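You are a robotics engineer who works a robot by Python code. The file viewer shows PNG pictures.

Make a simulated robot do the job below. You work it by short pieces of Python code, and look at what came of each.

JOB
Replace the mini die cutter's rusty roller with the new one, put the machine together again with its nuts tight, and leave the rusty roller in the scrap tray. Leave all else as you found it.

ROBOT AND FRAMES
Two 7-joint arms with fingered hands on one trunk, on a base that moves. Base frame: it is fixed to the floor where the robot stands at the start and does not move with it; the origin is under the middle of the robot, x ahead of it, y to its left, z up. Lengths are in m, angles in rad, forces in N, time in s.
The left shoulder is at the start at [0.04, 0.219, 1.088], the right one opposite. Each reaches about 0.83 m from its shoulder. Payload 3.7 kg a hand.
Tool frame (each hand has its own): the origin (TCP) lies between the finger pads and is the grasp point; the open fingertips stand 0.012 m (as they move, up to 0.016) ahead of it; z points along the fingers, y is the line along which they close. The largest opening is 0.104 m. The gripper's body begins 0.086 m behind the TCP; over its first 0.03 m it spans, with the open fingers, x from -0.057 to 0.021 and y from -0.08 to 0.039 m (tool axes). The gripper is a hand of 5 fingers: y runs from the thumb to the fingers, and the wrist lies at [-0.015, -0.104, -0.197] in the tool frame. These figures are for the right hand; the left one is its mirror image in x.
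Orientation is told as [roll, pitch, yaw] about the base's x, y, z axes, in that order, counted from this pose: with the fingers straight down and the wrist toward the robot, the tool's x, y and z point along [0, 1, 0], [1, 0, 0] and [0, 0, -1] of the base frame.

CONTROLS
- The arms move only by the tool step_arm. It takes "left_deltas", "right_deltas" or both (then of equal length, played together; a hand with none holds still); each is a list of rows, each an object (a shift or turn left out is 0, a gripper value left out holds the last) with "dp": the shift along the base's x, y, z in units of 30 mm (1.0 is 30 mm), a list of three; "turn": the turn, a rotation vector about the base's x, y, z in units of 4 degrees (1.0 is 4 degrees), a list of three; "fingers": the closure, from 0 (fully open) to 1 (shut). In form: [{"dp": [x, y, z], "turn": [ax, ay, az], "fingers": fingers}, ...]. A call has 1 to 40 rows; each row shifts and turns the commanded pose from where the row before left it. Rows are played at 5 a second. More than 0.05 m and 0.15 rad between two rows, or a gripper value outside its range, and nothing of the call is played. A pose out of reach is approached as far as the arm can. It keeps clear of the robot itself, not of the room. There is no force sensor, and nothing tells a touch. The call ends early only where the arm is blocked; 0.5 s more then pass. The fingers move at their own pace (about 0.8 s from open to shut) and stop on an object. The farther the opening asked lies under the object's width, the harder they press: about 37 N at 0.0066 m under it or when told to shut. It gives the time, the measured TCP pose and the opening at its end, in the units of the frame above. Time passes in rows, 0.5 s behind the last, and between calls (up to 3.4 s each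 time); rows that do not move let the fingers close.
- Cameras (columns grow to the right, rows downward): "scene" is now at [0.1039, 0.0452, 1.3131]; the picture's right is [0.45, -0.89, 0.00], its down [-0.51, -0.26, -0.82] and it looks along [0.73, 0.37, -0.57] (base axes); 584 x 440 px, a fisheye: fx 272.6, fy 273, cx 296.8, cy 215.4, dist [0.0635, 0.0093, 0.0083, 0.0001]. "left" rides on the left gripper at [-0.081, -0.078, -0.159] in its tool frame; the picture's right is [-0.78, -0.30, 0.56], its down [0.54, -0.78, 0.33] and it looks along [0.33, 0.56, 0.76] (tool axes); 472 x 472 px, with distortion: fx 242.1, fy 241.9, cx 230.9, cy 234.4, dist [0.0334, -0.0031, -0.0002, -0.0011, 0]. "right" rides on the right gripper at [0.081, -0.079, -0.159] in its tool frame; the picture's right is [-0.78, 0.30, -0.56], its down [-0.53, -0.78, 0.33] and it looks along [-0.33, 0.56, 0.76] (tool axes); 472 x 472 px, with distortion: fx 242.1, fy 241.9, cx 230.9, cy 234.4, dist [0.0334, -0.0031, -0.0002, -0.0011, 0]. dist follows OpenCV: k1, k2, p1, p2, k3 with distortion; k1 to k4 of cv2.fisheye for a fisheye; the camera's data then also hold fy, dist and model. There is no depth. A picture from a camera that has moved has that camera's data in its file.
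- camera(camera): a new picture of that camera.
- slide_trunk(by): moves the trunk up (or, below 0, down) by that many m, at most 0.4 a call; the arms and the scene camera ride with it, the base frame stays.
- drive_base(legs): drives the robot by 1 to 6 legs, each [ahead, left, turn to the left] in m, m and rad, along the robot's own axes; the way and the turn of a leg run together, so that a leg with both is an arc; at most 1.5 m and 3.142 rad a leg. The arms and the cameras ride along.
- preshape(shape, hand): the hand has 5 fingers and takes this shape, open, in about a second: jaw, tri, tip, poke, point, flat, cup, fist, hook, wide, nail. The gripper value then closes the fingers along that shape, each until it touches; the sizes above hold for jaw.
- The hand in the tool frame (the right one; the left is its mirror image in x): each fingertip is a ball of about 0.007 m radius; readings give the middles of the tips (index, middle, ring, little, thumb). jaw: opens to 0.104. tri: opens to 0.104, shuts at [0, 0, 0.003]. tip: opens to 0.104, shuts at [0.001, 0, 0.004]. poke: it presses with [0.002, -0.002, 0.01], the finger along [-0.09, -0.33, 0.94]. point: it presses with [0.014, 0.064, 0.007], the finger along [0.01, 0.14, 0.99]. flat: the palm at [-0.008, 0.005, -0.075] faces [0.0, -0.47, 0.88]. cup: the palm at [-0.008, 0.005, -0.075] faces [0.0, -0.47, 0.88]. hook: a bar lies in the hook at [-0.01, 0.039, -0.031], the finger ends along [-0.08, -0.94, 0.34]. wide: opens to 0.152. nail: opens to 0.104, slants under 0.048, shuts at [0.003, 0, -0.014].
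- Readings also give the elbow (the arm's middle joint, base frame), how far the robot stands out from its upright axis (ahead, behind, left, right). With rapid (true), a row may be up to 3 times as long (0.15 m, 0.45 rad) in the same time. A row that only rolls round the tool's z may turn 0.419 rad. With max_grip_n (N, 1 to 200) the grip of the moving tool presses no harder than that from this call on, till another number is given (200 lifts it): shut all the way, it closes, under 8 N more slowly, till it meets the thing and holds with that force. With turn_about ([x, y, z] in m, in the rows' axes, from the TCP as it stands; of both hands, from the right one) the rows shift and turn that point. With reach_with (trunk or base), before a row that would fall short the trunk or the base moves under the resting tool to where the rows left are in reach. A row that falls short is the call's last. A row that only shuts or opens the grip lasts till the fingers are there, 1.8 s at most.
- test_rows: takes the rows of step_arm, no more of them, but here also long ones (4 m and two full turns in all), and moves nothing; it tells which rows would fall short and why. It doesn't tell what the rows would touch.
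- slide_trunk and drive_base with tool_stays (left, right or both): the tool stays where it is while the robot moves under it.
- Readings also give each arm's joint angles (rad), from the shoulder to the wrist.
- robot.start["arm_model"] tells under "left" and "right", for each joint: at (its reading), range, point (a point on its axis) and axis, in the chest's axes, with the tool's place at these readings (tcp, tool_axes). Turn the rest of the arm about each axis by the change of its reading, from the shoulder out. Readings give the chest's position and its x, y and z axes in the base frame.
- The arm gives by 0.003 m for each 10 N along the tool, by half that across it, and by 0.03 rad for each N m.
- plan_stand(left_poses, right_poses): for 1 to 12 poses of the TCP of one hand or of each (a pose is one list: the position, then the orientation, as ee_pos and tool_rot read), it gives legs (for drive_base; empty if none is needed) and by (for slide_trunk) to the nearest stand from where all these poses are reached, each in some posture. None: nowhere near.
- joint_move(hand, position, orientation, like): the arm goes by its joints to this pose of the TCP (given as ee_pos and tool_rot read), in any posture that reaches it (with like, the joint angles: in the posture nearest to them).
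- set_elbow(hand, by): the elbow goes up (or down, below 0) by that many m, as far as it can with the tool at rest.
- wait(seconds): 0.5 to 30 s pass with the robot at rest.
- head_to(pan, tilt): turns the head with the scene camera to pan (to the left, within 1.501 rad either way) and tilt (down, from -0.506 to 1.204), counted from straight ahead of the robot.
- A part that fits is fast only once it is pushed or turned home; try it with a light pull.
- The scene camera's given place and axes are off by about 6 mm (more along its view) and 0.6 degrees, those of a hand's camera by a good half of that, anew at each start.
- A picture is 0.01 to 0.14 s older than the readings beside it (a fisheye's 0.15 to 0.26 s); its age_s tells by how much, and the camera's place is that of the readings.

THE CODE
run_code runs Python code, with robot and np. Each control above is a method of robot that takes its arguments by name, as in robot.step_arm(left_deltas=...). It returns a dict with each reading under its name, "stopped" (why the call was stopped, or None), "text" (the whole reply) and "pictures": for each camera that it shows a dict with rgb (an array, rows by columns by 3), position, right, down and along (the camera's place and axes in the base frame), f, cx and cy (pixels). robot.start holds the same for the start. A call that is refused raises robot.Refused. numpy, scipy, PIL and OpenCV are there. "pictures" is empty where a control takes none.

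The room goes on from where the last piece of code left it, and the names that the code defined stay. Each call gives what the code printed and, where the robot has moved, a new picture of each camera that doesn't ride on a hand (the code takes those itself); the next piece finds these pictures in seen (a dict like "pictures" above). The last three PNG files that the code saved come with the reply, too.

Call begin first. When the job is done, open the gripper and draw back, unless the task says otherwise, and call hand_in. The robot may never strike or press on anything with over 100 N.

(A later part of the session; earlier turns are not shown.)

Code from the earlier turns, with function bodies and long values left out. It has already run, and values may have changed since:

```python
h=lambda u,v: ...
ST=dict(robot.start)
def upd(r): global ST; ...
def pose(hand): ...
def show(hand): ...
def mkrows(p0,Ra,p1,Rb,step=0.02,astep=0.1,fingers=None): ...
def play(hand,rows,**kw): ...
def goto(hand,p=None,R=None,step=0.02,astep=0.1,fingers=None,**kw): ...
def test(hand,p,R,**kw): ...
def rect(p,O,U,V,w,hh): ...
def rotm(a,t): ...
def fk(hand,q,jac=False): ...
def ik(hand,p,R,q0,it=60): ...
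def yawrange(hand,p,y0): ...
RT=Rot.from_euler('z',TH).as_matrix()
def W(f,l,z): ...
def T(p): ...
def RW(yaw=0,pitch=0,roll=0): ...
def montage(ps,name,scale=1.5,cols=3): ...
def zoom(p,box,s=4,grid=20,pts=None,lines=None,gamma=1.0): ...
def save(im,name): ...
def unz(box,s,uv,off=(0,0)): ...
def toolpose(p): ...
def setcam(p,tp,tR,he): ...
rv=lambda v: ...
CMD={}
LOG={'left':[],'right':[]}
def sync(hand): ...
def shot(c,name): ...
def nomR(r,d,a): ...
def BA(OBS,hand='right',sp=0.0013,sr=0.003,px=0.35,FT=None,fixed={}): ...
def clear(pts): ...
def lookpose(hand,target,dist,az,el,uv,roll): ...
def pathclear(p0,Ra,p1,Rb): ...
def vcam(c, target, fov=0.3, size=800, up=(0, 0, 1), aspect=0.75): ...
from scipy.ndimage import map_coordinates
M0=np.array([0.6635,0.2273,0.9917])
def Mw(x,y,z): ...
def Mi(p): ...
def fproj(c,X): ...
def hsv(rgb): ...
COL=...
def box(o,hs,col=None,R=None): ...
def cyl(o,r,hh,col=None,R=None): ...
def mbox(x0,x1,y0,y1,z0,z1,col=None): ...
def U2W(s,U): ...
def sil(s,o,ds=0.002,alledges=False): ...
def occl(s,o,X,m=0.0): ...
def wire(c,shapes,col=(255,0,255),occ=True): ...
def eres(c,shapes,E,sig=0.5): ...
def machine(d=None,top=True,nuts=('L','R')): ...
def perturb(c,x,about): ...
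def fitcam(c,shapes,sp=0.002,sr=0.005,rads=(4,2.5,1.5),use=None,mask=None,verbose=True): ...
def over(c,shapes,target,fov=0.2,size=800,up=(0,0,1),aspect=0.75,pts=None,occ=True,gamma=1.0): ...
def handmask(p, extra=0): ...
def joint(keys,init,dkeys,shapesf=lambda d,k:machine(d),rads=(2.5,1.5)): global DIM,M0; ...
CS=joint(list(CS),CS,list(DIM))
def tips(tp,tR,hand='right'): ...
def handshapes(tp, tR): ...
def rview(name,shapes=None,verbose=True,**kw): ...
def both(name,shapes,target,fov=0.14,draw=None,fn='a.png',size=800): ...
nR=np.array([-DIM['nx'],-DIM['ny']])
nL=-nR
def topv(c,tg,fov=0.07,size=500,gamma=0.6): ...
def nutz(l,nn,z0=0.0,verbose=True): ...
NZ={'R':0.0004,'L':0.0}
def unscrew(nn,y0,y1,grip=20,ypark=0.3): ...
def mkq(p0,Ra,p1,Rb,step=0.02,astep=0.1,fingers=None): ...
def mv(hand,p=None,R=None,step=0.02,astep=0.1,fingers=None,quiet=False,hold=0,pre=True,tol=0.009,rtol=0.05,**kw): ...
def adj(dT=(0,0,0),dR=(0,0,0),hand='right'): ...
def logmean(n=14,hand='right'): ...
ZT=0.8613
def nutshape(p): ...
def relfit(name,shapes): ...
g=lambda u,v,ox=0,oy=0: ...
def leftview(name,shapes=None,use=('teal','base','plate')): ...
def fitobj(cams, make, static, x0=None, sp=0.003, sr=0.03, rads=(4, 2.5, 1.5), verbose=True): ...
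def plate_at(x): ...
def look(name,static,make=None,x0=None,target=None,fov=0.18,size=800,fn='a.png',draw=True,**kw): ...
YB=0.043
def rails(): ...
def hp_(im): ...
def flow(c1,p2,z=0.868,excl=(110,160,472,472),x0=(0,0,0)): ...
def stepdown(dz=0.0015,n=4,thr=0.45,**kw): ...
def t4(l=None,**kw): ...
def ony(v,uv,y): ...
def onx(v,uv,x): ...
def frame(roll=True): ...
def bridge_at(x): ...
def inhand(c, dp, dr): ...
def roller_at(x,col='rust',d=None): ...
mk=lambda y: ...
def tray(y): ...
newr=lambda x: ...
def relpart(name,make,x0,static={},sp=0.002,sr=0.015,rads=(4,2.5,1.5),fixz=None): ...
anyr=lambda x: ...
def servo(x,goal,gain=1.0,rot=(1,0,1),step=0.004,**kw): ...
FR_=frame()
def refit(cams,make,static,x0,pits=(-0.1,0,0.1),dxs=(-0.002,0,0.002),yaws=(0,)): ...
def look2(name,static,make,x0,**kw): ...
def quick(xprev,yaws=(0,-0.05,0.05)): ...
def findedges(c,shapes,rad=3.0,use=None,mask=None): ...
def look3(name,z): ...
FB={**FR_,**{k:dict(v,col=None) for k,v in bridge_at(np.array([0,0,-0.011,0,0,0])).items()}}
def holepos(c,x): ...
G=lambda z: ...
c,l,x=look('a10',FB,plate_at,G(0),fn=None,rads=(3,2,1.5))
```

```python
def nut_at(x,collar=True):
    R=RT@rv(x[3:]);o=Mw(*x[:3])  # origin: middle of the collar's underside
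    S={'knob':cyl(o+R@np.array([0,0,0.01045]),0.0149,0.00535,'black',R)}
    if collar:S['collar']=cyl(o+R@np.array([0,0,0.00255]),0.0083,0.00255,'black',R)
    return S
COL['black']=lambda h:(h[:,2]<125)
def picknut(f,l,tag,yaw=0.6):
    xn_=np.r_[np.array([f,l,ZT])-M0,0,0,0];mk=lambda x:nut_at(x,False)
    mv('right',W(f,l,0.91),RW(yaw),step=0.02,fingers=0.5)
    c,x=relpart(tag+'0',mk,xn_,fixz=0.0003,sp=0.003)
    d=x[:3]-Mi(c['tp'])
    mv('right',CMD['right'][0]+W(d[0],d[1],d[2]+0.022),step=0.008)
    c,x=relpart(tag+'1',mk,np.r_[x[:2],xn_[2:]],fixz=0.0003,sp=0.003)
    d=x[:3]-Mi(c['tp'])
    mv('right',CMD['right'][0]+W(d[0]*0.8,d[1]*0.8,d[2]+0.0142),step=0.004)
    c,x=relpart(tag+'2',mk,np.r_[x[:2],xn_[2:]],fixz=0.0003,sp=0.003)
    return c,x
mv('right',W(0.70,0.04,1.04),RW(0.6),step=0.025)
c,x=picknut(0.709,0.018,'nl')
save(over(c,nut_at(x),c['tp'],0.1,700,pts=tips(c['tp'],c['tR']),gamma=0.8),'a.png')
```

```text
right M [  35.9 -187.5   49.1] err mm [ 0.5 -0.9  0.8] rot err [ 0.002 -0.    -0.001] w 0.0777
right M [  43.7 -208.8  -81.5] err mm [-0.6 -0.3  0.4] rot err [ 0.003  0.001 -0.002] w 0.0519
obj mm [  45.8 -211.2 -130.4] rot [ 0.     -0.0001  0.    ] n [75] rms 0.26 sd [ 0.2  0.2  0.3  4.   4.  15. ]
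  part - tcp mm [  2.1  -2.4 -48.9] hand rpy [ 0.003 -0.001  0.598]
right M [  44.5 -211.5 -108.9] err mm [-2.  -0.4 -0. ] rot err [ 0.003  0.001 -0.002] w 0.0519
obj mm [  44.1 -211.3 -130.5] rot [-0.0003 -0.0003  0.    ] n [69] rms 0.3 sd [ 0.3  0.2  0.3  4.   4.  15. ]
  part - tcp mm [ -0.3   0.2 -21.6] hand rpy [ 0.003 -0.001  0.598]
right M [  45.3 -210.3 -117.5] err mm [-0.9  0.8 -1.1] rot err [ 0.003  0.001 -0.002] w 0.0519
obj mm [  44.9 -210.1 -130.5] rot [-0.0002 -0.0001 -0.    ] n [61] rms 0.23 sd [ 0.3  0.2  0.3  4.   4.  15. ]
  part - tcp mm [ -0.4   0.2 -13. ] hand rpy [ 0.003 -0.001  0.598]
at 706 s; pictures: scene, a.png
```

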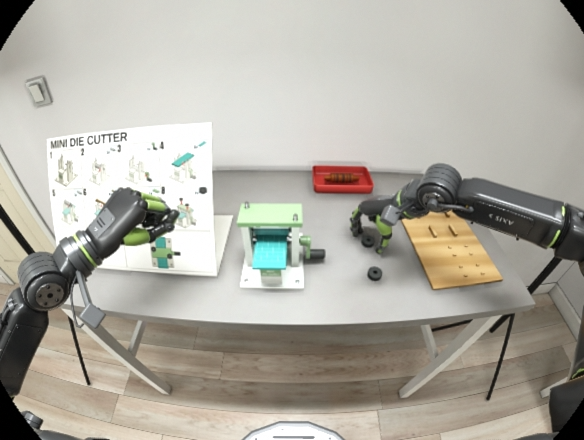

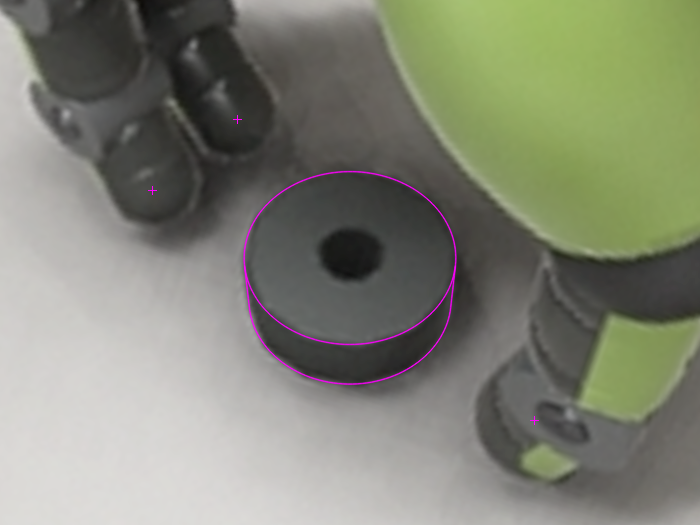

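```python
mv('right',CMD['right'][0]+W(-0.0003,0,0.0009))
mv('right',fingers=1.0,hold=3,max_grip_n=20);print(ST['right_fingertips'])
mv('right',CMD['right'][0]+[0,0,0.01],step=0.004)
mv('right',W(0.70,0.03,1.045),RW(0.6),step=0.025)
mv('right',Mw(*nL,0.05),RW(0.9),step=0.02)
mv('right',Mw(*nL,0.034),RW(0.9),step=0.006)
TOP={**FB,'plate':plate_at(np.zeros(6))['plate']}
def nuthole(c,x):
    R=RT@rv(x[3:]);o=Mw(*x[:3])+R@np.array([0,0,0.0158]);g_=np.linspace(-0.0085,0.0085,69);a,b=np.meshgrid(g_,g_)
    Xw=o+np.c_[a.ravel(),b.ravel(),0*a.ravel()]@R.T;uv=fproj(c,Xw);I=map_coordinates(c['rgb'].astype(float).mean(2),[uv[:,1],uv[:,0]],order=1).reshape(a.shape)
    best=None;th=np.linspace(0,2*np.pi,40,endpoint=False)
    for dx in np.arange(-12,12.1,0.5):
        for dy in np.arange(-12,12.1,0.5):
            f=lambda r:map_coordinates(I,[34+dy+r*np.sin(th),34+dx+r*np.cos(th)],order=1)
            s_=(f(20)-f(13)).sum()
            if best is None or s_>best[0]:best=(s_,dx,dy)
    return np.array(best[1:])*0.25
def looknut(name,x0,static,fn='a.png',size=700):
    x0=np.array(x0,float);occ={k:dict(v,col=None) for k,v in nut_at(x0).items()}
    c=rview(name,{**static,**occ},verbose=False);l=leftview('L'+name,{**static,**occ})
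    tt=tips(c['tp'],c['tR']);hs={'f%d'%i:cyl(tt[i]+[0,0,0.008],0.0085,0.017,None) for i in(0,1,4)}
    x=fitobj([c,l],nut_at,{**static,**hs},x0,sp=0.002,sr=0.05,rads=(3,2,1.5))
    print('  nut-tcp',np.round((x[:3]-Mi(c['tp']))*1e3,1),'hole off',nuthole(c,x),'tcp',np.round(Mi(c['tp'])*1e3,1),[ST['right_fingertips'][i][:2] for i in(0,1,4)])
    if fn: montage([over(q,{**nut_at(x),'s':FB['studL' if x0[1]>0 else 'studR']},Mw(*x[:3])+[0,0,0.003],0.07,size,gamma=0.7) for q in(c,l)],fn,1,2)
    return c,l,x
c,l,x=looknut('nl3',[*nL,0.020,0,0,0],TOP);print(nL*1e3)
```

```text
right M [  45.2 -209.7 -116.2] err mm [-0.7  1.3 -0.7] rot err [ 0.003  0.001 -0.002] w 0.0519
right M [  45.2 -209.4 -116. ] err mm [-0.7  1.6 -0.5] rot err [ 0.003  0.001 -0.002] w 0.0206
[[0.0088, 0.0171, 0.0034], [-0.0079, 0.0185, 0.0046], [-0.0245, -0.0054, -0.0652], [-0.0369, -0.0058, -0.0699], [0.0001, -0.0181, 0.0033]]
right M [  45.3 -211.1 -105.9] err mm [-0.6 -0.1 -0.3] rot err [ 0.003  0.001 -0.002] w 0.0199
right M [  35.5 -195.5   54.7] err mm [0.2 1.2 1.6] rot err [ 0.003  0.001 -0.002] w 0.0199
right M [16.9 46.  50.1] err mm [-0.1  0.6 -0. ] rot err [0.006 0.003 0.002] w 0.0202
right M [15.9 46.8 35.1] err mm [-1.2  1.4  1.2] rot err [0.006 0.003 0.002] w 0.0202
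obj mm [17.5 48.1 22.5] rot [-0.0094  0.0095 -0.    ] n [21, 42] rms 0.14 sd [ 0.3  0.5  0.2 26.4 20.3 50. ]
  nut-tcp [ -0.1  -0.4 -12.2] hole off [-0.25  0.5 ] tcp [17.6 48.5 34.6] [[0.0095, 0.0159], [-0.0083, 0.0169], [0.0012, -0.0191]]
[17.1898 45.5563]
at 717 s; pictures: scene, a.png
```

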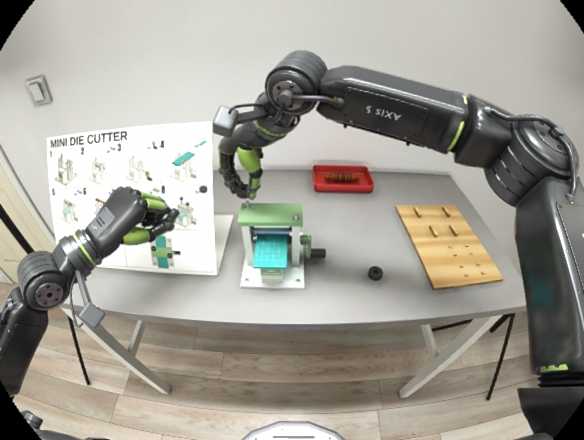

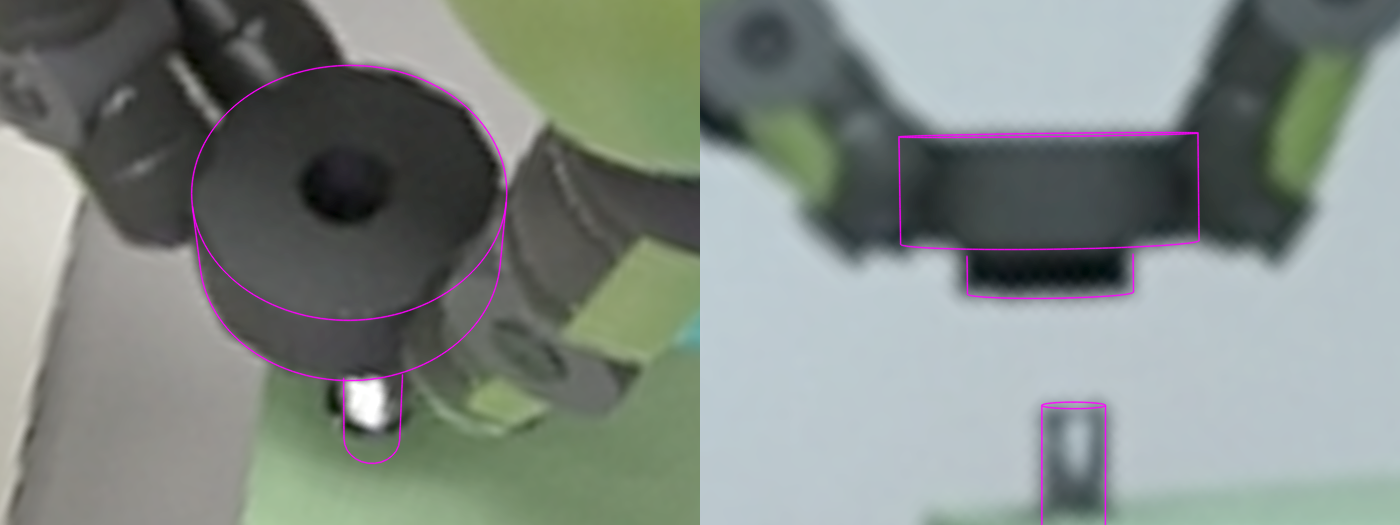

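```python
def placenut(nn,x,static,tag):
    xy=nL if nn=='L' else nR
    for i in range(6):
        servo(x,[*xy,0.0132,0,0,0],gain=1.0 if i==0 else 0.7,rot=(0,0,0),step=0.003,quiet=True)
        c,l,x=looknut(tag,[*xy,0.0132,0,0,0],static,fn=None)
        x[:2]+=0.4*nuthole(c,x)/1e3
        if np.linalg.norm(x[:2]-xy)<0.0006:break
    else: print('no line-up');return x
    servo(x,[*xy,0.0085,0,0,0],gain=0.3,rot=(0,0,0),step=0.0012)
    c,l,x=looknut(tag+'b',[*xy,0.0095,0,0,0],static);return x
x=placenut('L',x,TOP,'nl4')
```

```text
obj mm [17.  43.7 12.4] rot [-0.0051 -0.004   0.    ] n [19, 44] rms 0.16 sd [ 0.4  0.5  0.2 26.8 20.1 50. ]
  nut-tcp [ -0.2  -0.  -12.1] hole off [-0.75  0.25] tcp [17.2 43.7 24.5] [[0.0095, 0.0159], [-0.0076, 0.017], [0.0012, -0.0191]]
obj mm [17.1 44.2 12.4] rot [-0.0055 -0.0022  0.    ] n [19, 45] rms 0.16 sd [ 0.4  0.5  0.2 26.5 20.1 50. ]
  nut-tcp [ -0.3  -0.1 -12.2] hole off [-0.625  0.25 ] tcp [17.4 44.3 24.6] [[0.0095, 0.0159], [-0.0076, 0.017], [0.0012, -0.0191]]
obj mm [16.9 45.7 14.8] rot [-0.0049 -0.0067 -0.    ] n [20, 45] rms 0.22 sd [ 0.4  0.5  0.2 25.9 20.1 50. ]
  nut-tcp [ -0.4  -0.3 -12.1] hole off [-0.25  0.5 ] tcp [17.3 46.  27. ] [[0.0095, 0.0159], [-0.0076, 0.017], [0.0012, -0.0191]]
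right M [16.2 45.6 20.9] err mm [-0.7  0.8  0.8] rot err [0.006 0.003 0.002] w 0.0198
obj mm [17.6 45.6  7.8] rot [-0.0076 -0.0043 -0.    ] n [16, 40] rms 0.16 sd [ 0.5  0.7  0.2 28.3 21.7 50. ]
  nut-tcp [  0.1  -0.6 -12.2] hole off [-0.375  0.5  ] tcp [17.5 46.2 20. ] [[0.0095, 0.0159], [-0.0082, 0.0167], [-0.0005, -0.0186]]
at 721 s; pictures: scene, a.png
```

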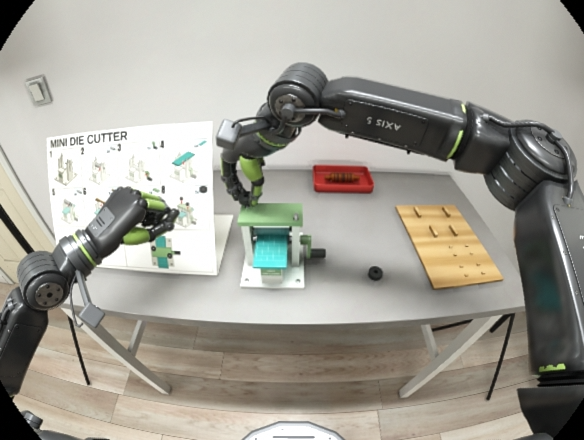

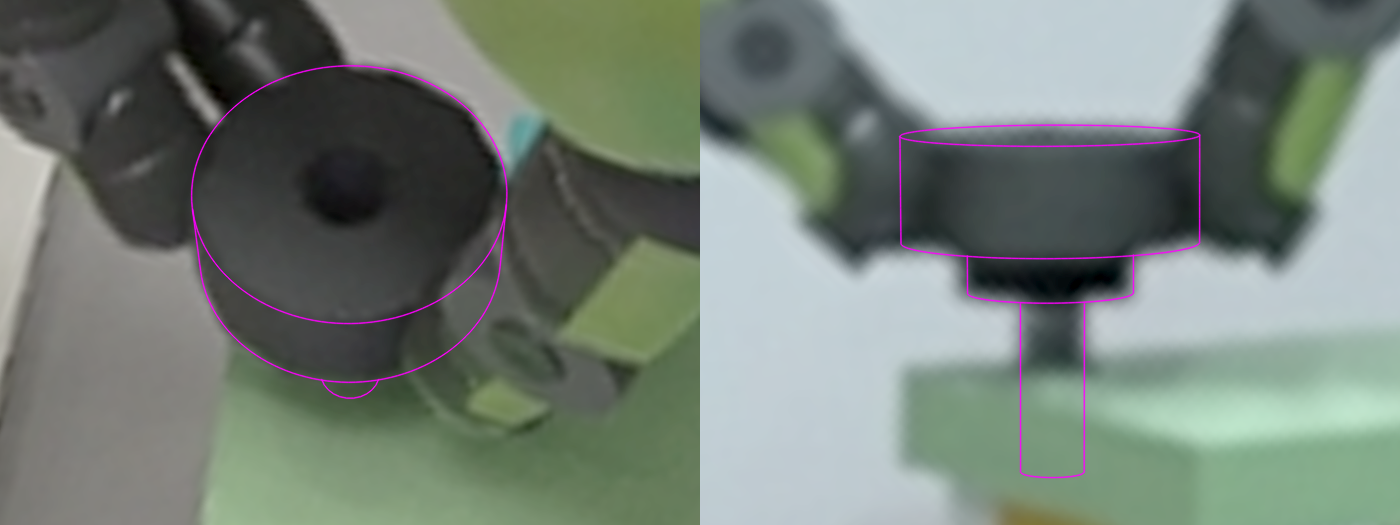

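```python
def startnut(nn,x,y1):
    xy=nL if nn=='L' else nR
    servo(x,[*xy,0.0035,0,0,0],gain=0.3,rot=(0,0,0),step=0.001)
    l=leftview('Ls',machine(nuts=()));print('pressed: nut z',nutz(l,nn,0.005))
    mv('right',CMD['right'][0]-[0,0,0.0003],RW(y1),astep=0.08);print(ST['right_fingertips'])
    mv('right',CMD['right'][0]+[0,0,0.0045],step=0.0015)
    l=leftview('Ls2',machine(nuts=()));zp=nutz(l,nn,0.005);c=rview('s2',machine(nuts=()));print('pulled: nut z',zp)
    montage([topv(q,Mw(*xy,0.012),size=500) for q in(CS['Ls'],l,c)],'a.png',1,3)
    return zp
zp=startnut('L',x,-0.8)
```

```text
right M [15.6 45.1 17.9] err mm [-1.3  0.3  2. ] rot err [0.006 0.003 0.   ] w 0.0199
pressed: nut z 5.32
right M [16.5 45.6 17.6] err mm [-0.4  0.7  2. ] rot err [-0.001 -0.001 -0.004] w 0.0204
[[0.0085, 0.016, 0.0044], [-0.0087, 0.0178, 0.0026], [-0.0249, -0.0048, -0.0661], [-0.0374, -0.0059, -0.0701], [0.001, -0.0178, 0.0028]]
right M [17.1 46.1 18.5] err mm [ 0.2  1.2 -1.6] rot err [-0.002 -0.002 -0.003] w 0.0203
fit dT mm [ 0.4 -0.2 -1.5] dR [-0.0002  0.0007 -0.0001] n [('teal', 123), ('base', 125), ('plate', 30)] rms 0.21 sd [0.16 0.21 0.28]
  tcp M mm [17.5 45.9 17. ] rpy [-0.0006 -0.0017 -0.8031] vis-cmd [ 0.6  1.1 -3.1]
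pulled: nut z 5.15
at 727 s; pictures: scene, a.png
```

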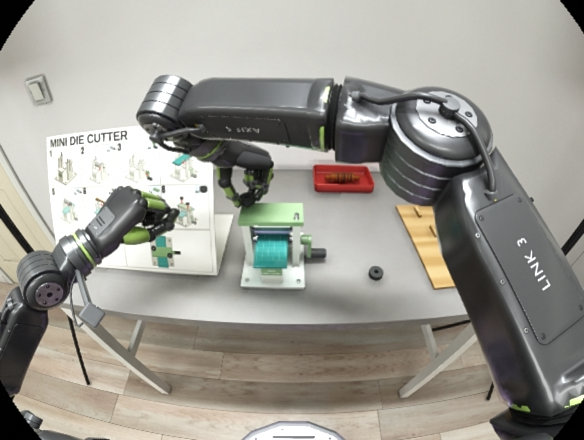

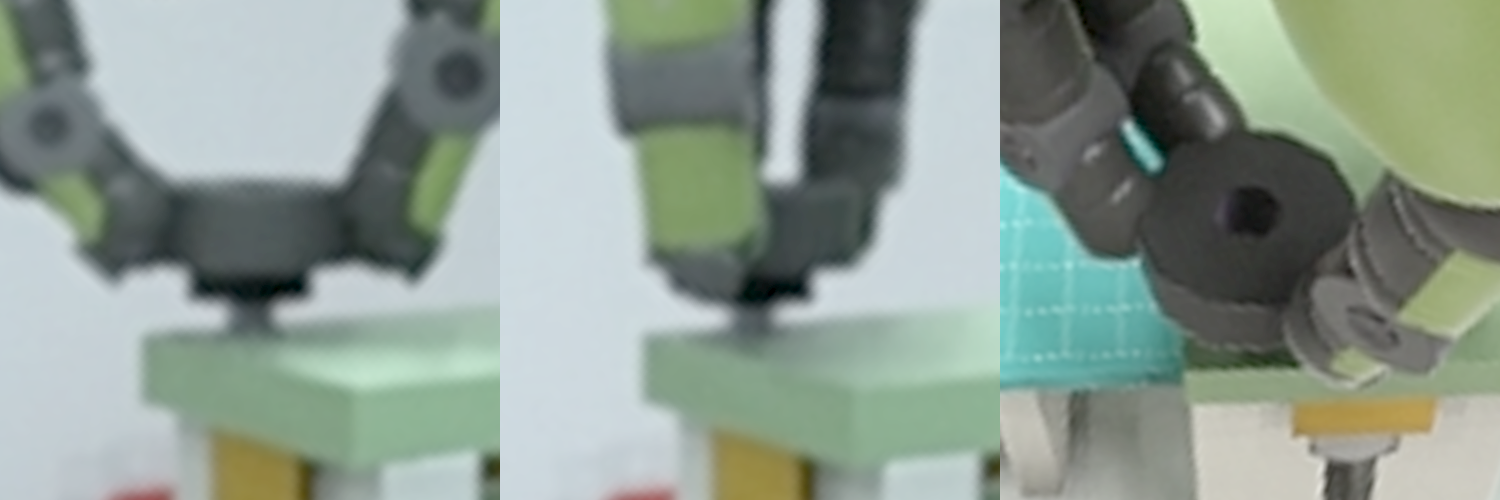

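```python
mv('right',CMD['right'][0]-[0,0,0.003],step=0.003,quiet=True)
mv('right',fingers=0.55,hold=1,quiet=True)
adj((0.0002,0.0008,0),(0.002,0.001,0))
def restz(nn,guess):
    xy=nL if nn=='L' else nR
    mv('right',Mw(*xy,0.0142+guess),RW(0.3),astep=0.14,quiet=True)
    l=leftview('Lu2',machine(nuts=()));NZ[nn]=nutz(l,nn,guess)/1e3;return l
def screw(nn,y0,y1,grip=20):
    xy=nR if nn=='R' else nL;z=0.0142+NZ[nn];dzs=(y1-y0)*0.00125/2/np.pi
    mv('right',Mw(*xy,z),RW(y0),astep=0.14,quiet=True)
    mv('right',fingers=1.0,hold=2,max_grip_n=grip,quiet=True)
    mv('right',Mw(*xy,z+dzs-0.0003),RW(y1),astep=0.11,quiet=True);f1=ST['right_fingertips'];e=LOG['right'][-1]
    mv('right',fingers=0.55,hold=1,quiet=True)
    l=restz(nn,NZ[nn]+dzs)
    print(nn,'rest',round(NZ[nn]*1e3,2),'tips',[f1[i][:2] for i in(0,1,4)],'err',np.round(T(e[:3])*1e3,1),np.round(e[5],3),'t',ST['time_s'])
    return topv(l,Mw(*xy,0.012),size=350)
restz('L',0.005);print(NZ)
ims=[]
for i in range(14):
    z0=NZ['L'];ims.append(screw('L',0.95,-0.8))
    if NZ['L']<0.0008 or z0-NZ['L']<0.00015:break
logmean(20);montage([ims[0],ims[len(ims)//2],ims[-1]],'a.png',1,3)
```

```text
{'R': np.float64(0.0049299999999999995), 'L': np.float64(0.00504)}
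L rest 4.72 tips [[0.0093, 0.0144], [-0.0088, 0.0171], [0.0002, -0.0185]] err [ 0.6 -1.6  0.3] 0.0 t 741.4
L rest 4.34 tips [[0.0091, 0.0164], [-0.008, 0.0159], [-0.0003, -0.0201]] err [-0.1 -1.6  0.4] -0.003 t 752.0
L rest 4.0 tips [[0.0105, 0.0145], [-0.0098, 0.0158], [0.0002, -0.0183]] err [ 1.2 -1.9  0.2] 0.0 t 762.7
L rest 3.62 tips [[0.0092, 0.0149], [-0.0082, 0.0174], [-0.0006, -0.0188]] err [-0.5 -0.1  0.5] 0.0 t 773.2
L rest 3.2 tips [[0.0076, 0.0149], [-0.0088, 0.0156], [-0.0001, -0.0199]] err [ 1.1 -1.   0.9] -0.004 t 783.8
L rest 2.87 tips [[0.0085, 0.015], [-0.0078, 0.0172], [0.0009, -0.0186]] err [-0.9 -1.7  0.8] 0.0 t 794.8
L rest 2.56 tips [[0.0079, 0.0172], [-0.0093, 0.016], [0.0009, -0.0193]] err [-0.1 -1.   1.5] -0.001 t 805.3
L rest 2.19 tips [[0.0088, 0.0168], [-0.0094, 0.017], [0.0006, -0.0179]] err [ 0.1 -1.   1.3] 0.003 t 816.2
L rest 1.8 tips [[0.0087, 0.014], [-0.0097, 0.0168], [0.0007, -0.0193]] err [ 0.4 -0.1  0.8] -0.002 t 827.0
L rest 1.54 tips [[0.0097, 0.0147], [-0.0087, 0.0162], [-0.0006, -0.019]] err [ 0.2 -0.8  0.2] 0.002 t 837.5
L rest 1.12 tips [[0.0082, 0.0173], [-0.0095, 0.0162], [-0.0005, -0.0193]] err [-0.2 -1.7  0.8] -0.003 t 848.6
L rest 0.77 tips [[0.009, 0.016], [-0.0093, 0.0164], [-0.0007, -0.0192]] err [ 0.3 -1.2  0.9] -0.003 t 859.5
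mean err [-0.9 -0.5  0.3] [-0.6 -2.9  0.7]
at 859 s; pictures: scene, a.png
```

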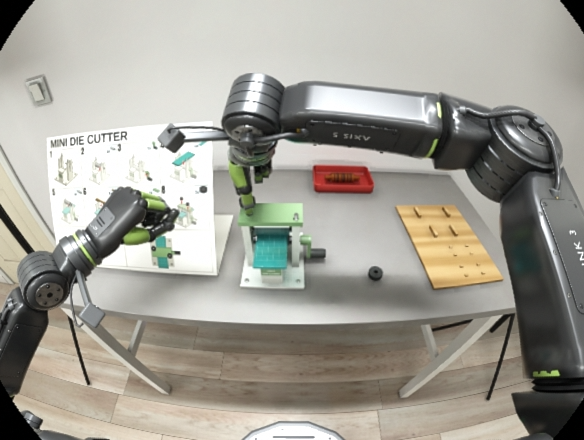

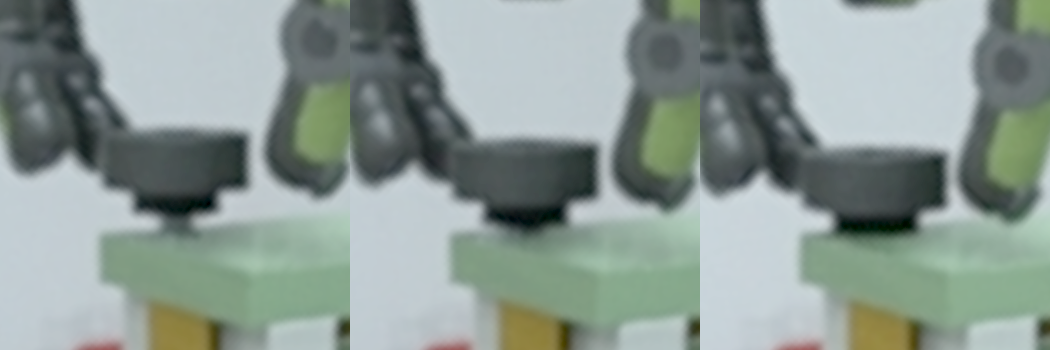

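```python
adj((-0.0004,-0.0005,0.0002),(0,-0.002,0))
mv('right',Mw(*nL,0.055),step=0.012)
mv('right',W(0.63,0.04,1.045),RW(0.6),step=0.025)
c,x=picknut(0.618,0.018,'nr')
d=x[:3]-Mi(c['tp'])
save(over(c,nut_at(x),c['tp'],0.1,600,pts=tips(c['tp'],c['tR']),gamma=0.8),'b.png')
if np.linalg.norm(d[:2])<0.002 and -0.0165<d[2]<-0.012:
    mv('right',CMD['right'][0]+W(d[0]*0.5,d[1]*0.5,(d[2]+0.0142)*0.8))
    mv('right',fingers=1.0,hold=3,max_grip_n=20);print(ST['right_fingertips'])
    mv('right',CMD['right'][0]+[0,0,0.01],step=0.004)
    mv('right',W(0.63,0.03,1.045),RW(0.6),step=0.025)
    mv('right',Mw(*nR,0.05),RW(0.9),step=0.02)
    mv('right',Mw(*nR,0.034),RW(0.9),step=0.006)
    TOP2={**TOP,'nutL':dict(nut_at(np.r_[nL,0.0005,0,0,0])['knob'],col=None)}
    c,l,x=looknut('nr3',[*nR,0.021,0,0,0],TOP2)
```

```text
right M [17.8 45.1 55.5] err mm [ 0.6 -0.6  0.4] rot err [ 0.002 -0.002 -0.   ] w 0.0475
right M [ -36.1 -188.3   54.3] err mm [-1.5 -1.7  1. ] rot err [ 0.008 -0.003  0.003] w 0.0475
right M [ -48.2 -212.5  -81.5] err mm [-1.6 -3.8  0.2] rot err [ 0.007 -0.003  0.003] w 0.0508
obj mm [ -47.  -209.  -130.4] rot [-0.0001 -0.0001 -0.    ] n [69] rms 0.31 sd [ 0.3  0.2  0.3  4.   4.  15. ]
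  part - tcp mm [  1.2   3.5 -48.9] hand rpy [ 0.004 -0.006  0.603]
right M [ -46.3 -206.1 -109.1] err mm [-1.1 -0.8 -0.4] rot err [ 0.005 -0.002  0.001] w 0.0508
obj mm [ -46.7 -206.9 -130.4] rot [-0.0002 -0.0002 -0.    ] n [66] rms 0.26 sd [ 0.3  0.2  0.3  4.   4.  15. ]
  part - tcp mm [ -0.4  -0.8 -21.4] hand rpy [ 0.003 -0.004  0.601]
right M [ -45.2 -207.1 -115.5] err mm [ 0.5 -1.3  0.4] rot err [ 0.005 -0.002  0.001] w 0.0508
obj mm [ -45.3 -208.3 -130.4] rot [-0.0003 -0.0003 -0.    ] n [65] rms 0.32 sd [ 0.3  0.2  0.3  4.   4.  15. ]
  part - tcp mm [ -0.1  -1.2 -14.9] hand rpy [ 0.003 -0.004  0.601]
right M [ -45.3 -207.  -115.5] err mm [ 0.5 -0.6  1. ] rot err [ 0.005 -0.002  0.002] w 0.0508
right M [ -45.2 -207.2 -115.5] err mm [ 0.6 -0.8  1. ] rot err [ 0.005 -0.002  0.002] w 0.022
[[0.008, 0.0156, 0.0041], [-0.0092, 0.0173, 0.0037], [-0.024, -0.0073, -0.0622], [-0.0363, -0.0079, -0.0674], [0.0016, -0.02, 0.0031]]
right M [ -47.4 -206.2 -106.7] err mm [-1.6  0.2 -0.1] rot err [ 0.005 -0.002  0.002] w 0.0208
right M [ -37.5 -197.3   53.7] err mm [-2.8 -0.6  0.4] rot err [ 0.005 -0.002  0.002] w 0.0202
right M [-16.2 -47.3  49.8] err mm [ 0.9 -1.6 -0.2] rot err [ 0.007 -0.001  0.002] w 0.0203
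right M [-18.3 -46.5  34.9] err mm [-1.2 -0.8  0.8] rot err [ 0.007 -0.001  0.002] w 0.0202
obj mm [-17.  -47.8  21.6] rot [ 0.0073  0.0216 -0.0001] n [19, 40] rms 0.13 sd [ 0.4  0.5  0.2 23.7 22.  50. ]
  nut-tcp [ -0.1  -1.3 -12.7] hole off [-0.125  0.5  ] tcp [-16.9 -46.6  34.3] [[0.0092, 0.0153], [-0.0098, 0.0166], [-0.0006, -0.0191]]
at 877 s; pictures: scene, b.png, a.png
```

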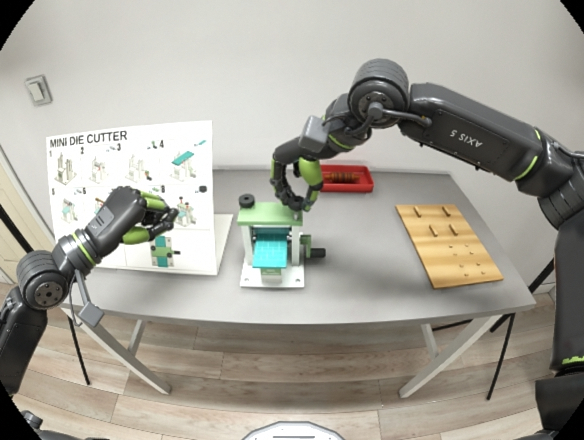

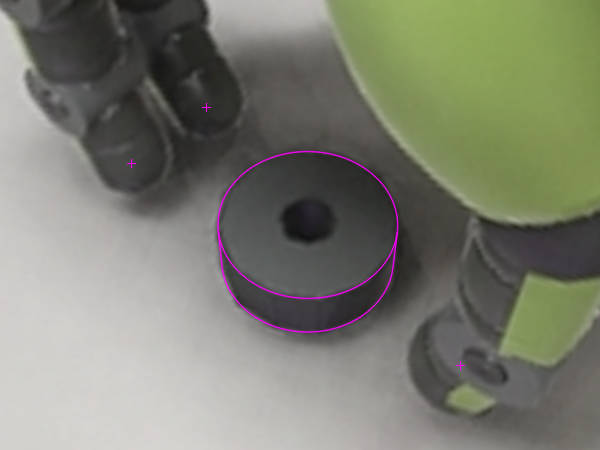

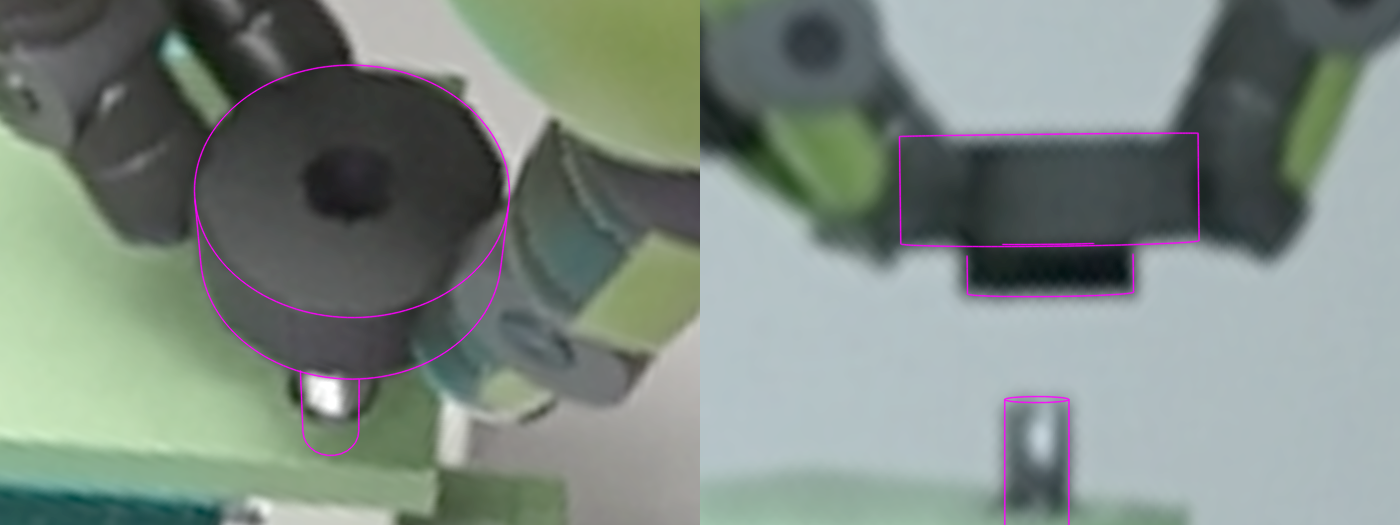

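```python
x=placenut('R',x,TOP2,'nr4')
import shutil;shutil.copy('a.png','b.png')
if x[2]<0.0098 and np.linalg.norm(x[:2]-nR)<0.0015:
    zp=startnut('R',x,-0.9)
```

```text
obj mm [-16.4 -45.4  13.9] rot [0.0133 0.0382 0.    ] n [20, 40] rms 0.17 sd [ 0.4  0.5  0.2 24.4 21.7 50. ]
  nut-tcp [ -0.3  -1.3 -12.7] hole off [-0.125  0.75 ] tcp [-16.1 -44.1  26.6] [[0.0092, 0.0153], [-0.0098, 0.0166], [-0.0006, -0.0191]]
obj mm [-17.8 -45.2  13.2] rot [0.0188 0.03   0.    ] n [18, 40] rms 0.18 sd [ 0.4  0.5  0.2 24.6 22.5 50. ]
  nut-tcp [ -0.5  -1.4 -12.5] hole off [0.   0.75] tcp [-17.3 -43.8  25.7] [[0.0092, 0.0153], [-0.0098, 0.0166], [-0.0006, -0.0191]]
obj mm [-17.9 -45.8  12.2] rot [ 0.0209  0.0303 -0.    ] n [17, 41] rms 0.16 sd [ 0.4  0.5  0.2 24.2 22.4 50. ]
  nut-tcp [ -0.8  -1.  -12.5] hole off [-0.25   0.625] tcp [-17.1 -44.8  24.6] [[0.0088, 0.0155], [-0.0098, 0.0166], [0.0004, -0.0192]]
obj mm [-16.8 -45.5  13.1] rot [0.0194 0.0256 0.    ] n [19, 41] rms 0.19 sd [ 0.4  0.5  0.2 24.1 22.2 50. ]
  nut-tcp [ -0.8  -1.2 -12.7] hole off [0.    0.875] tcp [-16.  -44.3  25.8] [[0.0088, 0.0155], [-0.0098, 0.0166], [0.0004, -0.0192]]
right M [-17.3 -43.8  21.3] err mm [-0.8  0.5 -0.2] rot err [ 0.007 -0.001  0.002] w 0.0201
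obj mm [-16.6 -45.8   9.4] rot [ 0.0081  0.0367 -0.    ] n [17, 41] rms 0.16 sd [ 0.4  0.5  0.2 24.2 22.2 50. ]
  nut-tcp [ -0.8  -1.1 -12.4] hole off [-0.375  0.625] tcp [-15.8 -44.7  21.8] [[0.0088, 0.0155], [-0.0098, 0.0166], [0.0004, -0.0192]]
right M [-17.8 -44.4  17.3] err mm [-1.  -0.1  1.8] rot err [ 0.006 -0.004  0.001] w 0.0202
pressed: nut z 5.1
right M [-16.2 -46.4  16.2] err mm [ 0.6 -2.2  1. ] rot err [-0.004 -0.002 -0.001] w 0.0197
[[0.008, 0.016, 0.0037], [-0.008, 0.0165, 0.0039], [-0.0251, -0.0039, -0.0656], [-0.0369, -0.0055, -0.0711], [0.0002, -0.0189, 0.0031]]
right M [-17.3 -47.2  17.2] err mm [-0.5 -3.  -2.5] rot err [-0.002  0.002 -0.001] w 0.0196
fit dT mm [ 0.9  0.5 -0.1] dR [-0.0006  0.0012 -0.0002] n [('teal', 155), ('base', 149), ('plate', 75)] rms 0.2 sd [0.1  0.15 0.22]
  tcp M mm [-16.3 -46.7  17.1] rpy [-0.0043  0.0003 -0.9012] vis-cmd [ 0.5 -2.5 -2.6]
pulled: nut z 5.03
at 888 s; pictures: scene, b.png, a.png
```

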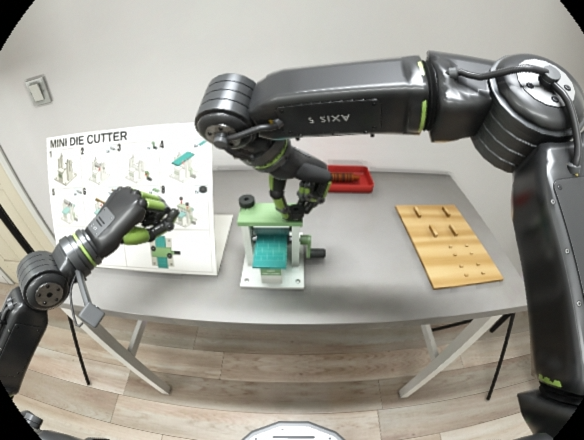

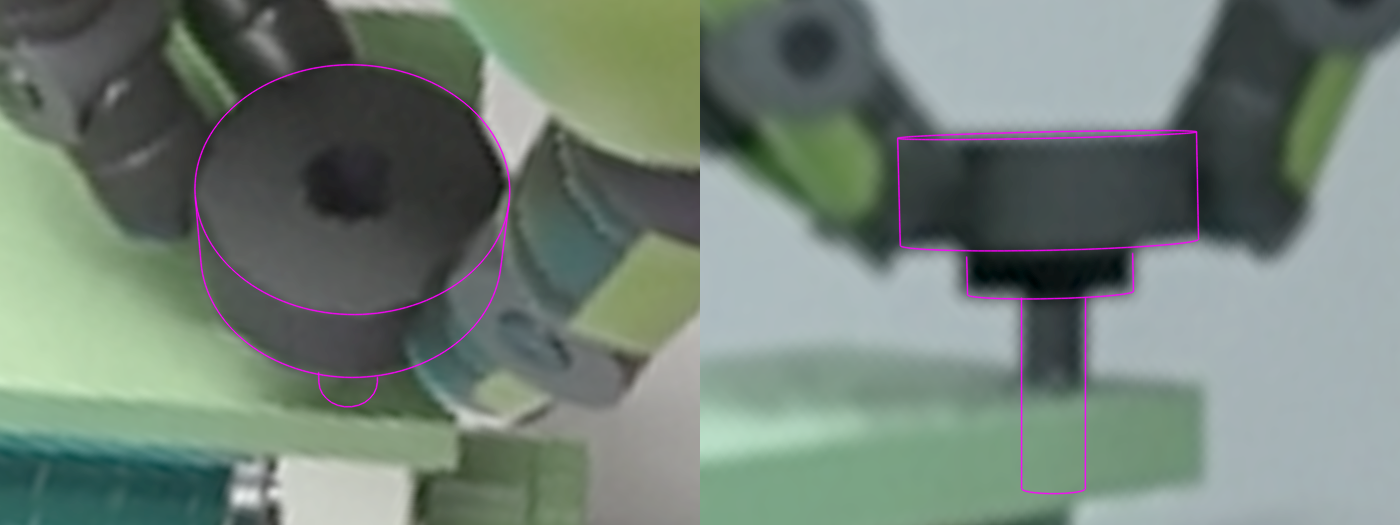

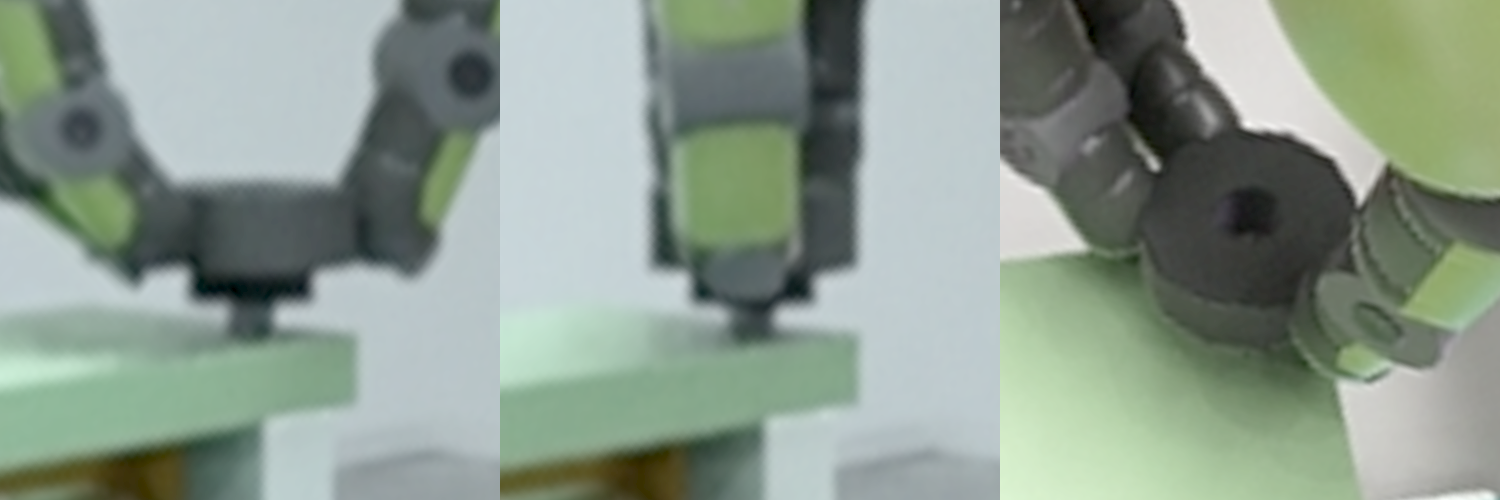

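```python
mv('right',CMD['right'][0]-[0,0,0.003],step=0.003,quiet=True)
mv('right',fingers=0.55,hold=1,quiet=True)
adj((0,-0.0006,0),(0.002,0,0))
restz('R',0.005);print(NZ)
ims=[]
for i in range(13):
    z0=NZ['R'];ims.append(screw('R',0.95,-1.1))
    if NZ['R']<0.00062 or z0-NZ['R']<0.00015:break
logmean(20);montage([ims[0],ims[len(ims)//2],ims[-1]],'a.png',1,3)
```

```text
{'R': np.float64(0.00474), 'L': np.float64(0.0007700000000000001)}
R rest 4.35 tips [[0.0076, 0.0156], [-0.0091, 0.017], [0.0003, -0.0183]] err [2.  1.6 1. ] -0.006 t 904.7
R rest 3.91 tips [[0.009, 0.0159], [-0.009, 0.0172], [0.0008, -0.0188]] err [ 0.3  0.2 -0.5] -0.005 t 916.8
R rest 3.47 tips [[0.0083, 0.016], [-0.0082, 0.0159], [-0.0001, -0.0206]] err [-1.3 -0.8 -0.9] -0.001 t 928.7
R rest 3.09 tips [[0.0087, 0.0144], [-0.009, 0.0173], [-0.0001, -0.0191]] err [1.  1.4 1.5] 0.0 t 940.7
R rest 2.67 tips [[0.0103, 0.0172], [-0.009, 0.0162], [0.0013, -0.0189]] err [0.6 0.7 0.6] 0.0 t 953.2
R rest 2.25 tips [[0.0098, 0.0149], [-0.0092, 0.016], [0.0019, -0.0203]] err [0.9 0.6 0.4] -0.004 t 964.9
R rest 1.85 tips [[0.0086, 0.0147], [-0.0077, 0.0173], [0.0005, -0.019]] err [ 0.6  0.2 -0.3] -0.005 t 977.1
R rest 1.42 tips [[0.0088, 0.0167], [-0.0087, 0.0159], [-0.0007, -0.0196]] err [-0.7 -0.7 -0. ] -0.001 t 988.8
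R rest 0.98 tips [[0.0089, 0.016], [-0.008, 0.0171], [0.0005, -0.0191]] err [ 0.1 -0.3  0.7] -0.001 t 1000.5
R rest 0.56 tips [[0.009, 0.0162], [-0.0106, 0.0159], [0.001, -0.0188]] err [-0.4  0.8  0.2] -0.002 t 1012.4
mean err [-0.3  0.5 -0.3] [-0.  -3.1  1.2]
at 1012 s; pictures: scene, a.png
```

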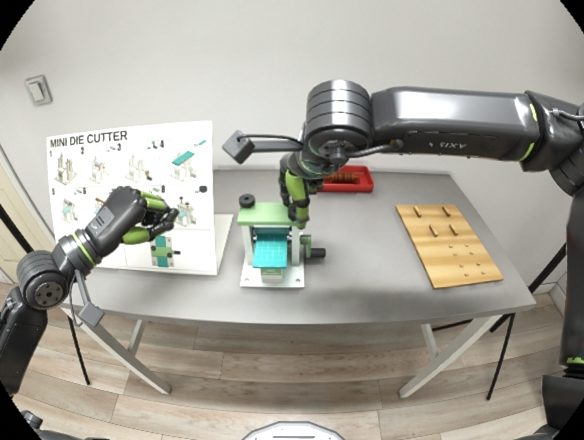

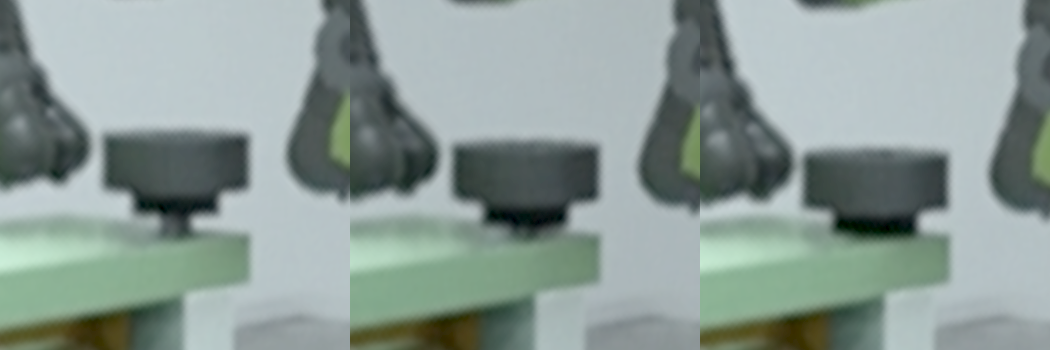

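```python
def phase(c,nn,z=0.0,tipsT=None):
    xy=nL if nn=='L' else nR;o=Mw(*xy,z);im=c['rgb'].astype(float)
    e=Mi(c['position'])[:2]-xy;a0=np.arctan2(e[1],e[0]);rows=[]
    for zz,lo,hi in((0.0158,a0+1.55,a0+2*np.pi-1.55),(0.0051,a0-1.4,a0+1.4)):
        for a in np.arange(lo,hi,0.035):
            rr=np.arange(0.012,0.018,0.0001);Xw=o+(RT@np.array([rr*np.cos(a),rr*np.sin(a),zz+0*rr])).T
            uv=fproj(c,Xw);pr=np.stack([map_coordinates(im[...,ch],[uv[:,1],uv[:,0]],order=3,prefilter=False) for ch in range(3)],-1).mean(1)
            i0,i1=pr[:8].mean(),pr[-8:].mean()
            if i1-i0<35 or i0>125 or np.std(pr[-8:])>8 or i1<85: continue
            k=np.argmax(pr>(i0+i1)/2)
            if k<1:continue
            r_=rr[k-1]+0.0001*((i0+i1)/2-pr[k-1])/(pr[k]-pr[k-1])
            rows.append((a,r_*1e3,zz>0.01))
    a,r_,top=np.array(rows).T
    A=np.c_[np.cos(12*a),np.sin(12*a),top,1-top,top*np.cos(a),top*np.sin(a),(1-top)*np.cos(a),(1-top)*np.sin(a)]
    w=np.ones(len(a))
    for _ in range(4):
        co=np.linalg.solve((A*w[:,None]).T@A+1e-3*np.eye(8),(A*w[:,None]).T@r_);rs=r_-A@co;w=1/(1+(rs/0.15)**2)
    return round(float(np.degrees(np.arctan2(co[1],co[0]))/12%30),1),round(float(np.hypot(*co[:2])),2),len(a)
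for k in ['h0','h1','h2','h3','h4','n0','n1','n2','n3','n4']: print(k,'R',phase(CS[k],'R'),'L',phase(CS[k],'L'))
```

```text
h0 R (0.1, 0.18, 149) L (0.1, 0.16, 171)
h1 R (0.6, 0.19, 170) L (29.6, 0.19, 136)
h2 R (1.3, 0.11, 113) L (0.2, 0.14, 163)
h3 R (0.5, 0.17, 168) L (1.2, 0.17, 51)
h4 R (0.2, 0.17, 138) L (14.6, 4.94, 1)
n0 R (0.3, 0.18, 121) L (0.8, 0.2, 63)
n1 R (3.7, 0.22, 39) L (0.8, 0.18, 43)
n2 R (13.9, 0.23, 67) L (0.6, 0.15, 4)
n3 R (24.9, 0.2, 80) L (29.8, 0.18, 148)
n4 R (0.5, 0.15, 39) L (29.5, 0.12, 128)
at 1012 s; pictures: none, as the robot has not moved
```

```python
STAT=lambda:{**TOP,'plate':plate_at(np.array([0,-0.0003,0,0,0,0]))['plate'],'nL':dict(nut_at(np.r_[nL,0.0003,0,0,0])['knob'],col=None),'nR':dict(nut_at(np.r_[nR,0.0003,0,0,0])['knob'],col=None)}
def rdph(nn,z):
    c=rview('ph',STAT(),verbose=False);return phase(c,nn,z),c
def tighten(nn,y0,y1,grip,dy=0.2,stoplag=14):
    xy=nL if nn=='L' else nR;z=0.0142+max(NZ[nn]-0.0003,0)
    mv('right',Mw(*xy,z),RW(y0),astep=0.14,quiet=True)
    ph0,c=rdph(nn,NZ[nn]);print('open',ph0)
    mv('right',fingers=1.0,hold=2,max_grip_n=grip,quiet=True)
    ph,c=rdph(nn,NZ[nn]);print('gripped',ph,[ST['right_fingertips'][i][:2] for i in(0,1,4)])
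    y=y0;tot=0;last=ph[0]
    while y-dy>=y1-1e-6:
        y-=dy;mv('right',None,RW(y),astep=0.05,quiet=True,pre=False)
        ph,c=rdph(nn,NZ[nn]*0.5);d=(last-ph[0]+8)%30-8;tot+=d;last=ph[0];lag=np.degrees(y0-y)-tot
        print('hand',round(np.degrees(y0-y),1),'nut',round(tot,1),'lag',round(lag,1),ph,'yaw err',round(LOG['right'][-1][5],3),[ST['right_fingertips'][i][:2] for i in(0,1,4)])
        if lag>stoplag:break
    return y,tot,lag
def letgo(nn):
    mv('right',fingers=0.55,hold=2,quiet=True);ph,c=rdph(nn,0.0001);l=restz(nn,NZ[nn]*0.5);ph2,c=rdph(nn,NZ[nn]);print('released',ph,ph2,'z',NZ[nn]*1e3)
r_=tighten('R',0.95,-1.05,20);letgo('R')
```

```text
open (20.5, 0.2, 83)
gripped (20.7, 0.22, 63) [[0.0094, 0.0159], [-0.0085, 0.0165], [0.0005, -0.0195]]
hand 11.5 nut 9.4 lag 2.1 (11.3, 0.16, 74) yaw err 0.002 [[0.0094, 0.0159], [-0.0085, 0.0165], [0.0005, -0.0195]]
hand 22.9 nut 23.3 lag -0.4 (27.4, 0.19, 86) yaw err 0.001 [[0.0094, 0.0159], [-0.0094, 0.015], [0.0005, -0.0195]]
hand 34.4 nut 34.4 lag -0.0 (16.3, 0.21, 84) yaw err 0.002 [[0.0094, 0.0159], [-0.0094, 0.015], [0.0014, -0.0199]]
hand 45.8 nut 47.1 lag -1.3 (3.6, 0.15, 85) yaw err 0.005 [[0.0094, 0.0159], [-0.0094, 0.015], [0.0014, -0.0199]]
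hand 57.3 nut 59.6 lag -2.3 (21.1, 0.2, 85) yaw err 0.002 [[0.0094, 0.0159], [-0.0087, 0.0164], [-0.0002, -0.0198]]
hand 68.8 nut 70.9 lag -2.1 (9.8, 0.19, 89) yaw err 0.001 [[0.0094, 0.0159], [-0.0087, 0.0164], [-0.0002, -0.0198]]
hand 80.2 nut 82.4 lag -2.2 (28.3, 0.17, 86) yaw err 0.002 [[0.0094, 0.0159], [-0.0086, 0.0155], [-0.0002, -0.0198]]
hand 91.7 nut 92.3 lag -0.6 (18.4, 0.18, 66) yaw err 0.004 [[0.0094, 0.0159], [-0.0073, 0.0154], [-0.0002, -0.0198]]
hand 103.1 nut 103.9 lag -0.8 (6.8, 0.19, 62) yaw err 0.005 [[0.0094, 0.0159], [-0.0093, 0.0158], [-0.0001, -0.0195]]
hand 114.6 nut 117.9 lag -3.3 (22.8, 0.17, 41) yaw err 0.004 [[0.0091, 0.0171], [-0.0093, 0.0158], [0.0006, -0.0189]]
released (24.0, 0.2, 107) (23.7, 0.21, 121) z 0.14
at 1032 s; pictures: scene
```

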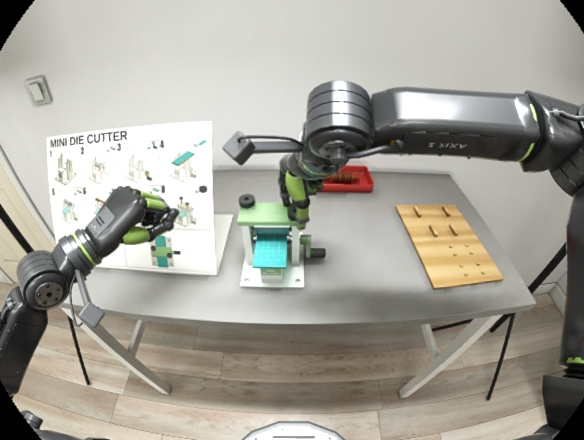

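```python
r_=tighten('R',0.95,-1.05,35,dy=0.15,stoplag=16)
save(topv(CS['ph'],Mw(*nR,0.012),size=600),'a.png')
```

```text
open (23.8, 0.17, 82)
gripped (22.8, 0.21, 58) [[0.0106, 0.014], [-0.0095, 0.016], [0.0011, -0.0189]]
hand 8.6 nut 2.8 lag 5.8 (20.0, 0.28, 65) yaw err 0.001 [[0.0079, 0.0139], [-0.0113, 0.0174], [-0.0013, -0.0182]]
hand 17.2 nut 12.2 lag 5.0 (10.6, 0.14, 74) yaw err 0.002 [[0.0093, 0.0142], [-0.0097, 0.0174], [-0.0013, -0.0182]]
hand 25.8 nut 22.6 lag 3.2 (0.2, 0.22, 82) yaw err -0.002 [[0.0093, 0.0142], [-0.0097, 0.0174], [-0.0013, -0.0182]]
hand 34.4 nut 22.9 lag 11.5 (29.9, 0.24, 75) yaw err 0.004 [[0.0106, 0.0119], [-0.0069, 0.017], [-0.0011, -0.0193]]
hand 43.0 nut 27.2 lag 15.8 (25.6, 0.18, 66) yaw err 0.003 [[0.0059, 0.0166], [-0.0122, 0.0141], [0.0048, -0.0183]]
hand 51.6 nut 25.8 lag 25.8 (27.0, 0.21, 83) yaw err 0.005 [[0.0011, 0.0153], [-0.0084, 0.0168], [-0.0024, -0.0191]]
at 1042 s; pictures: scene, a.png
```

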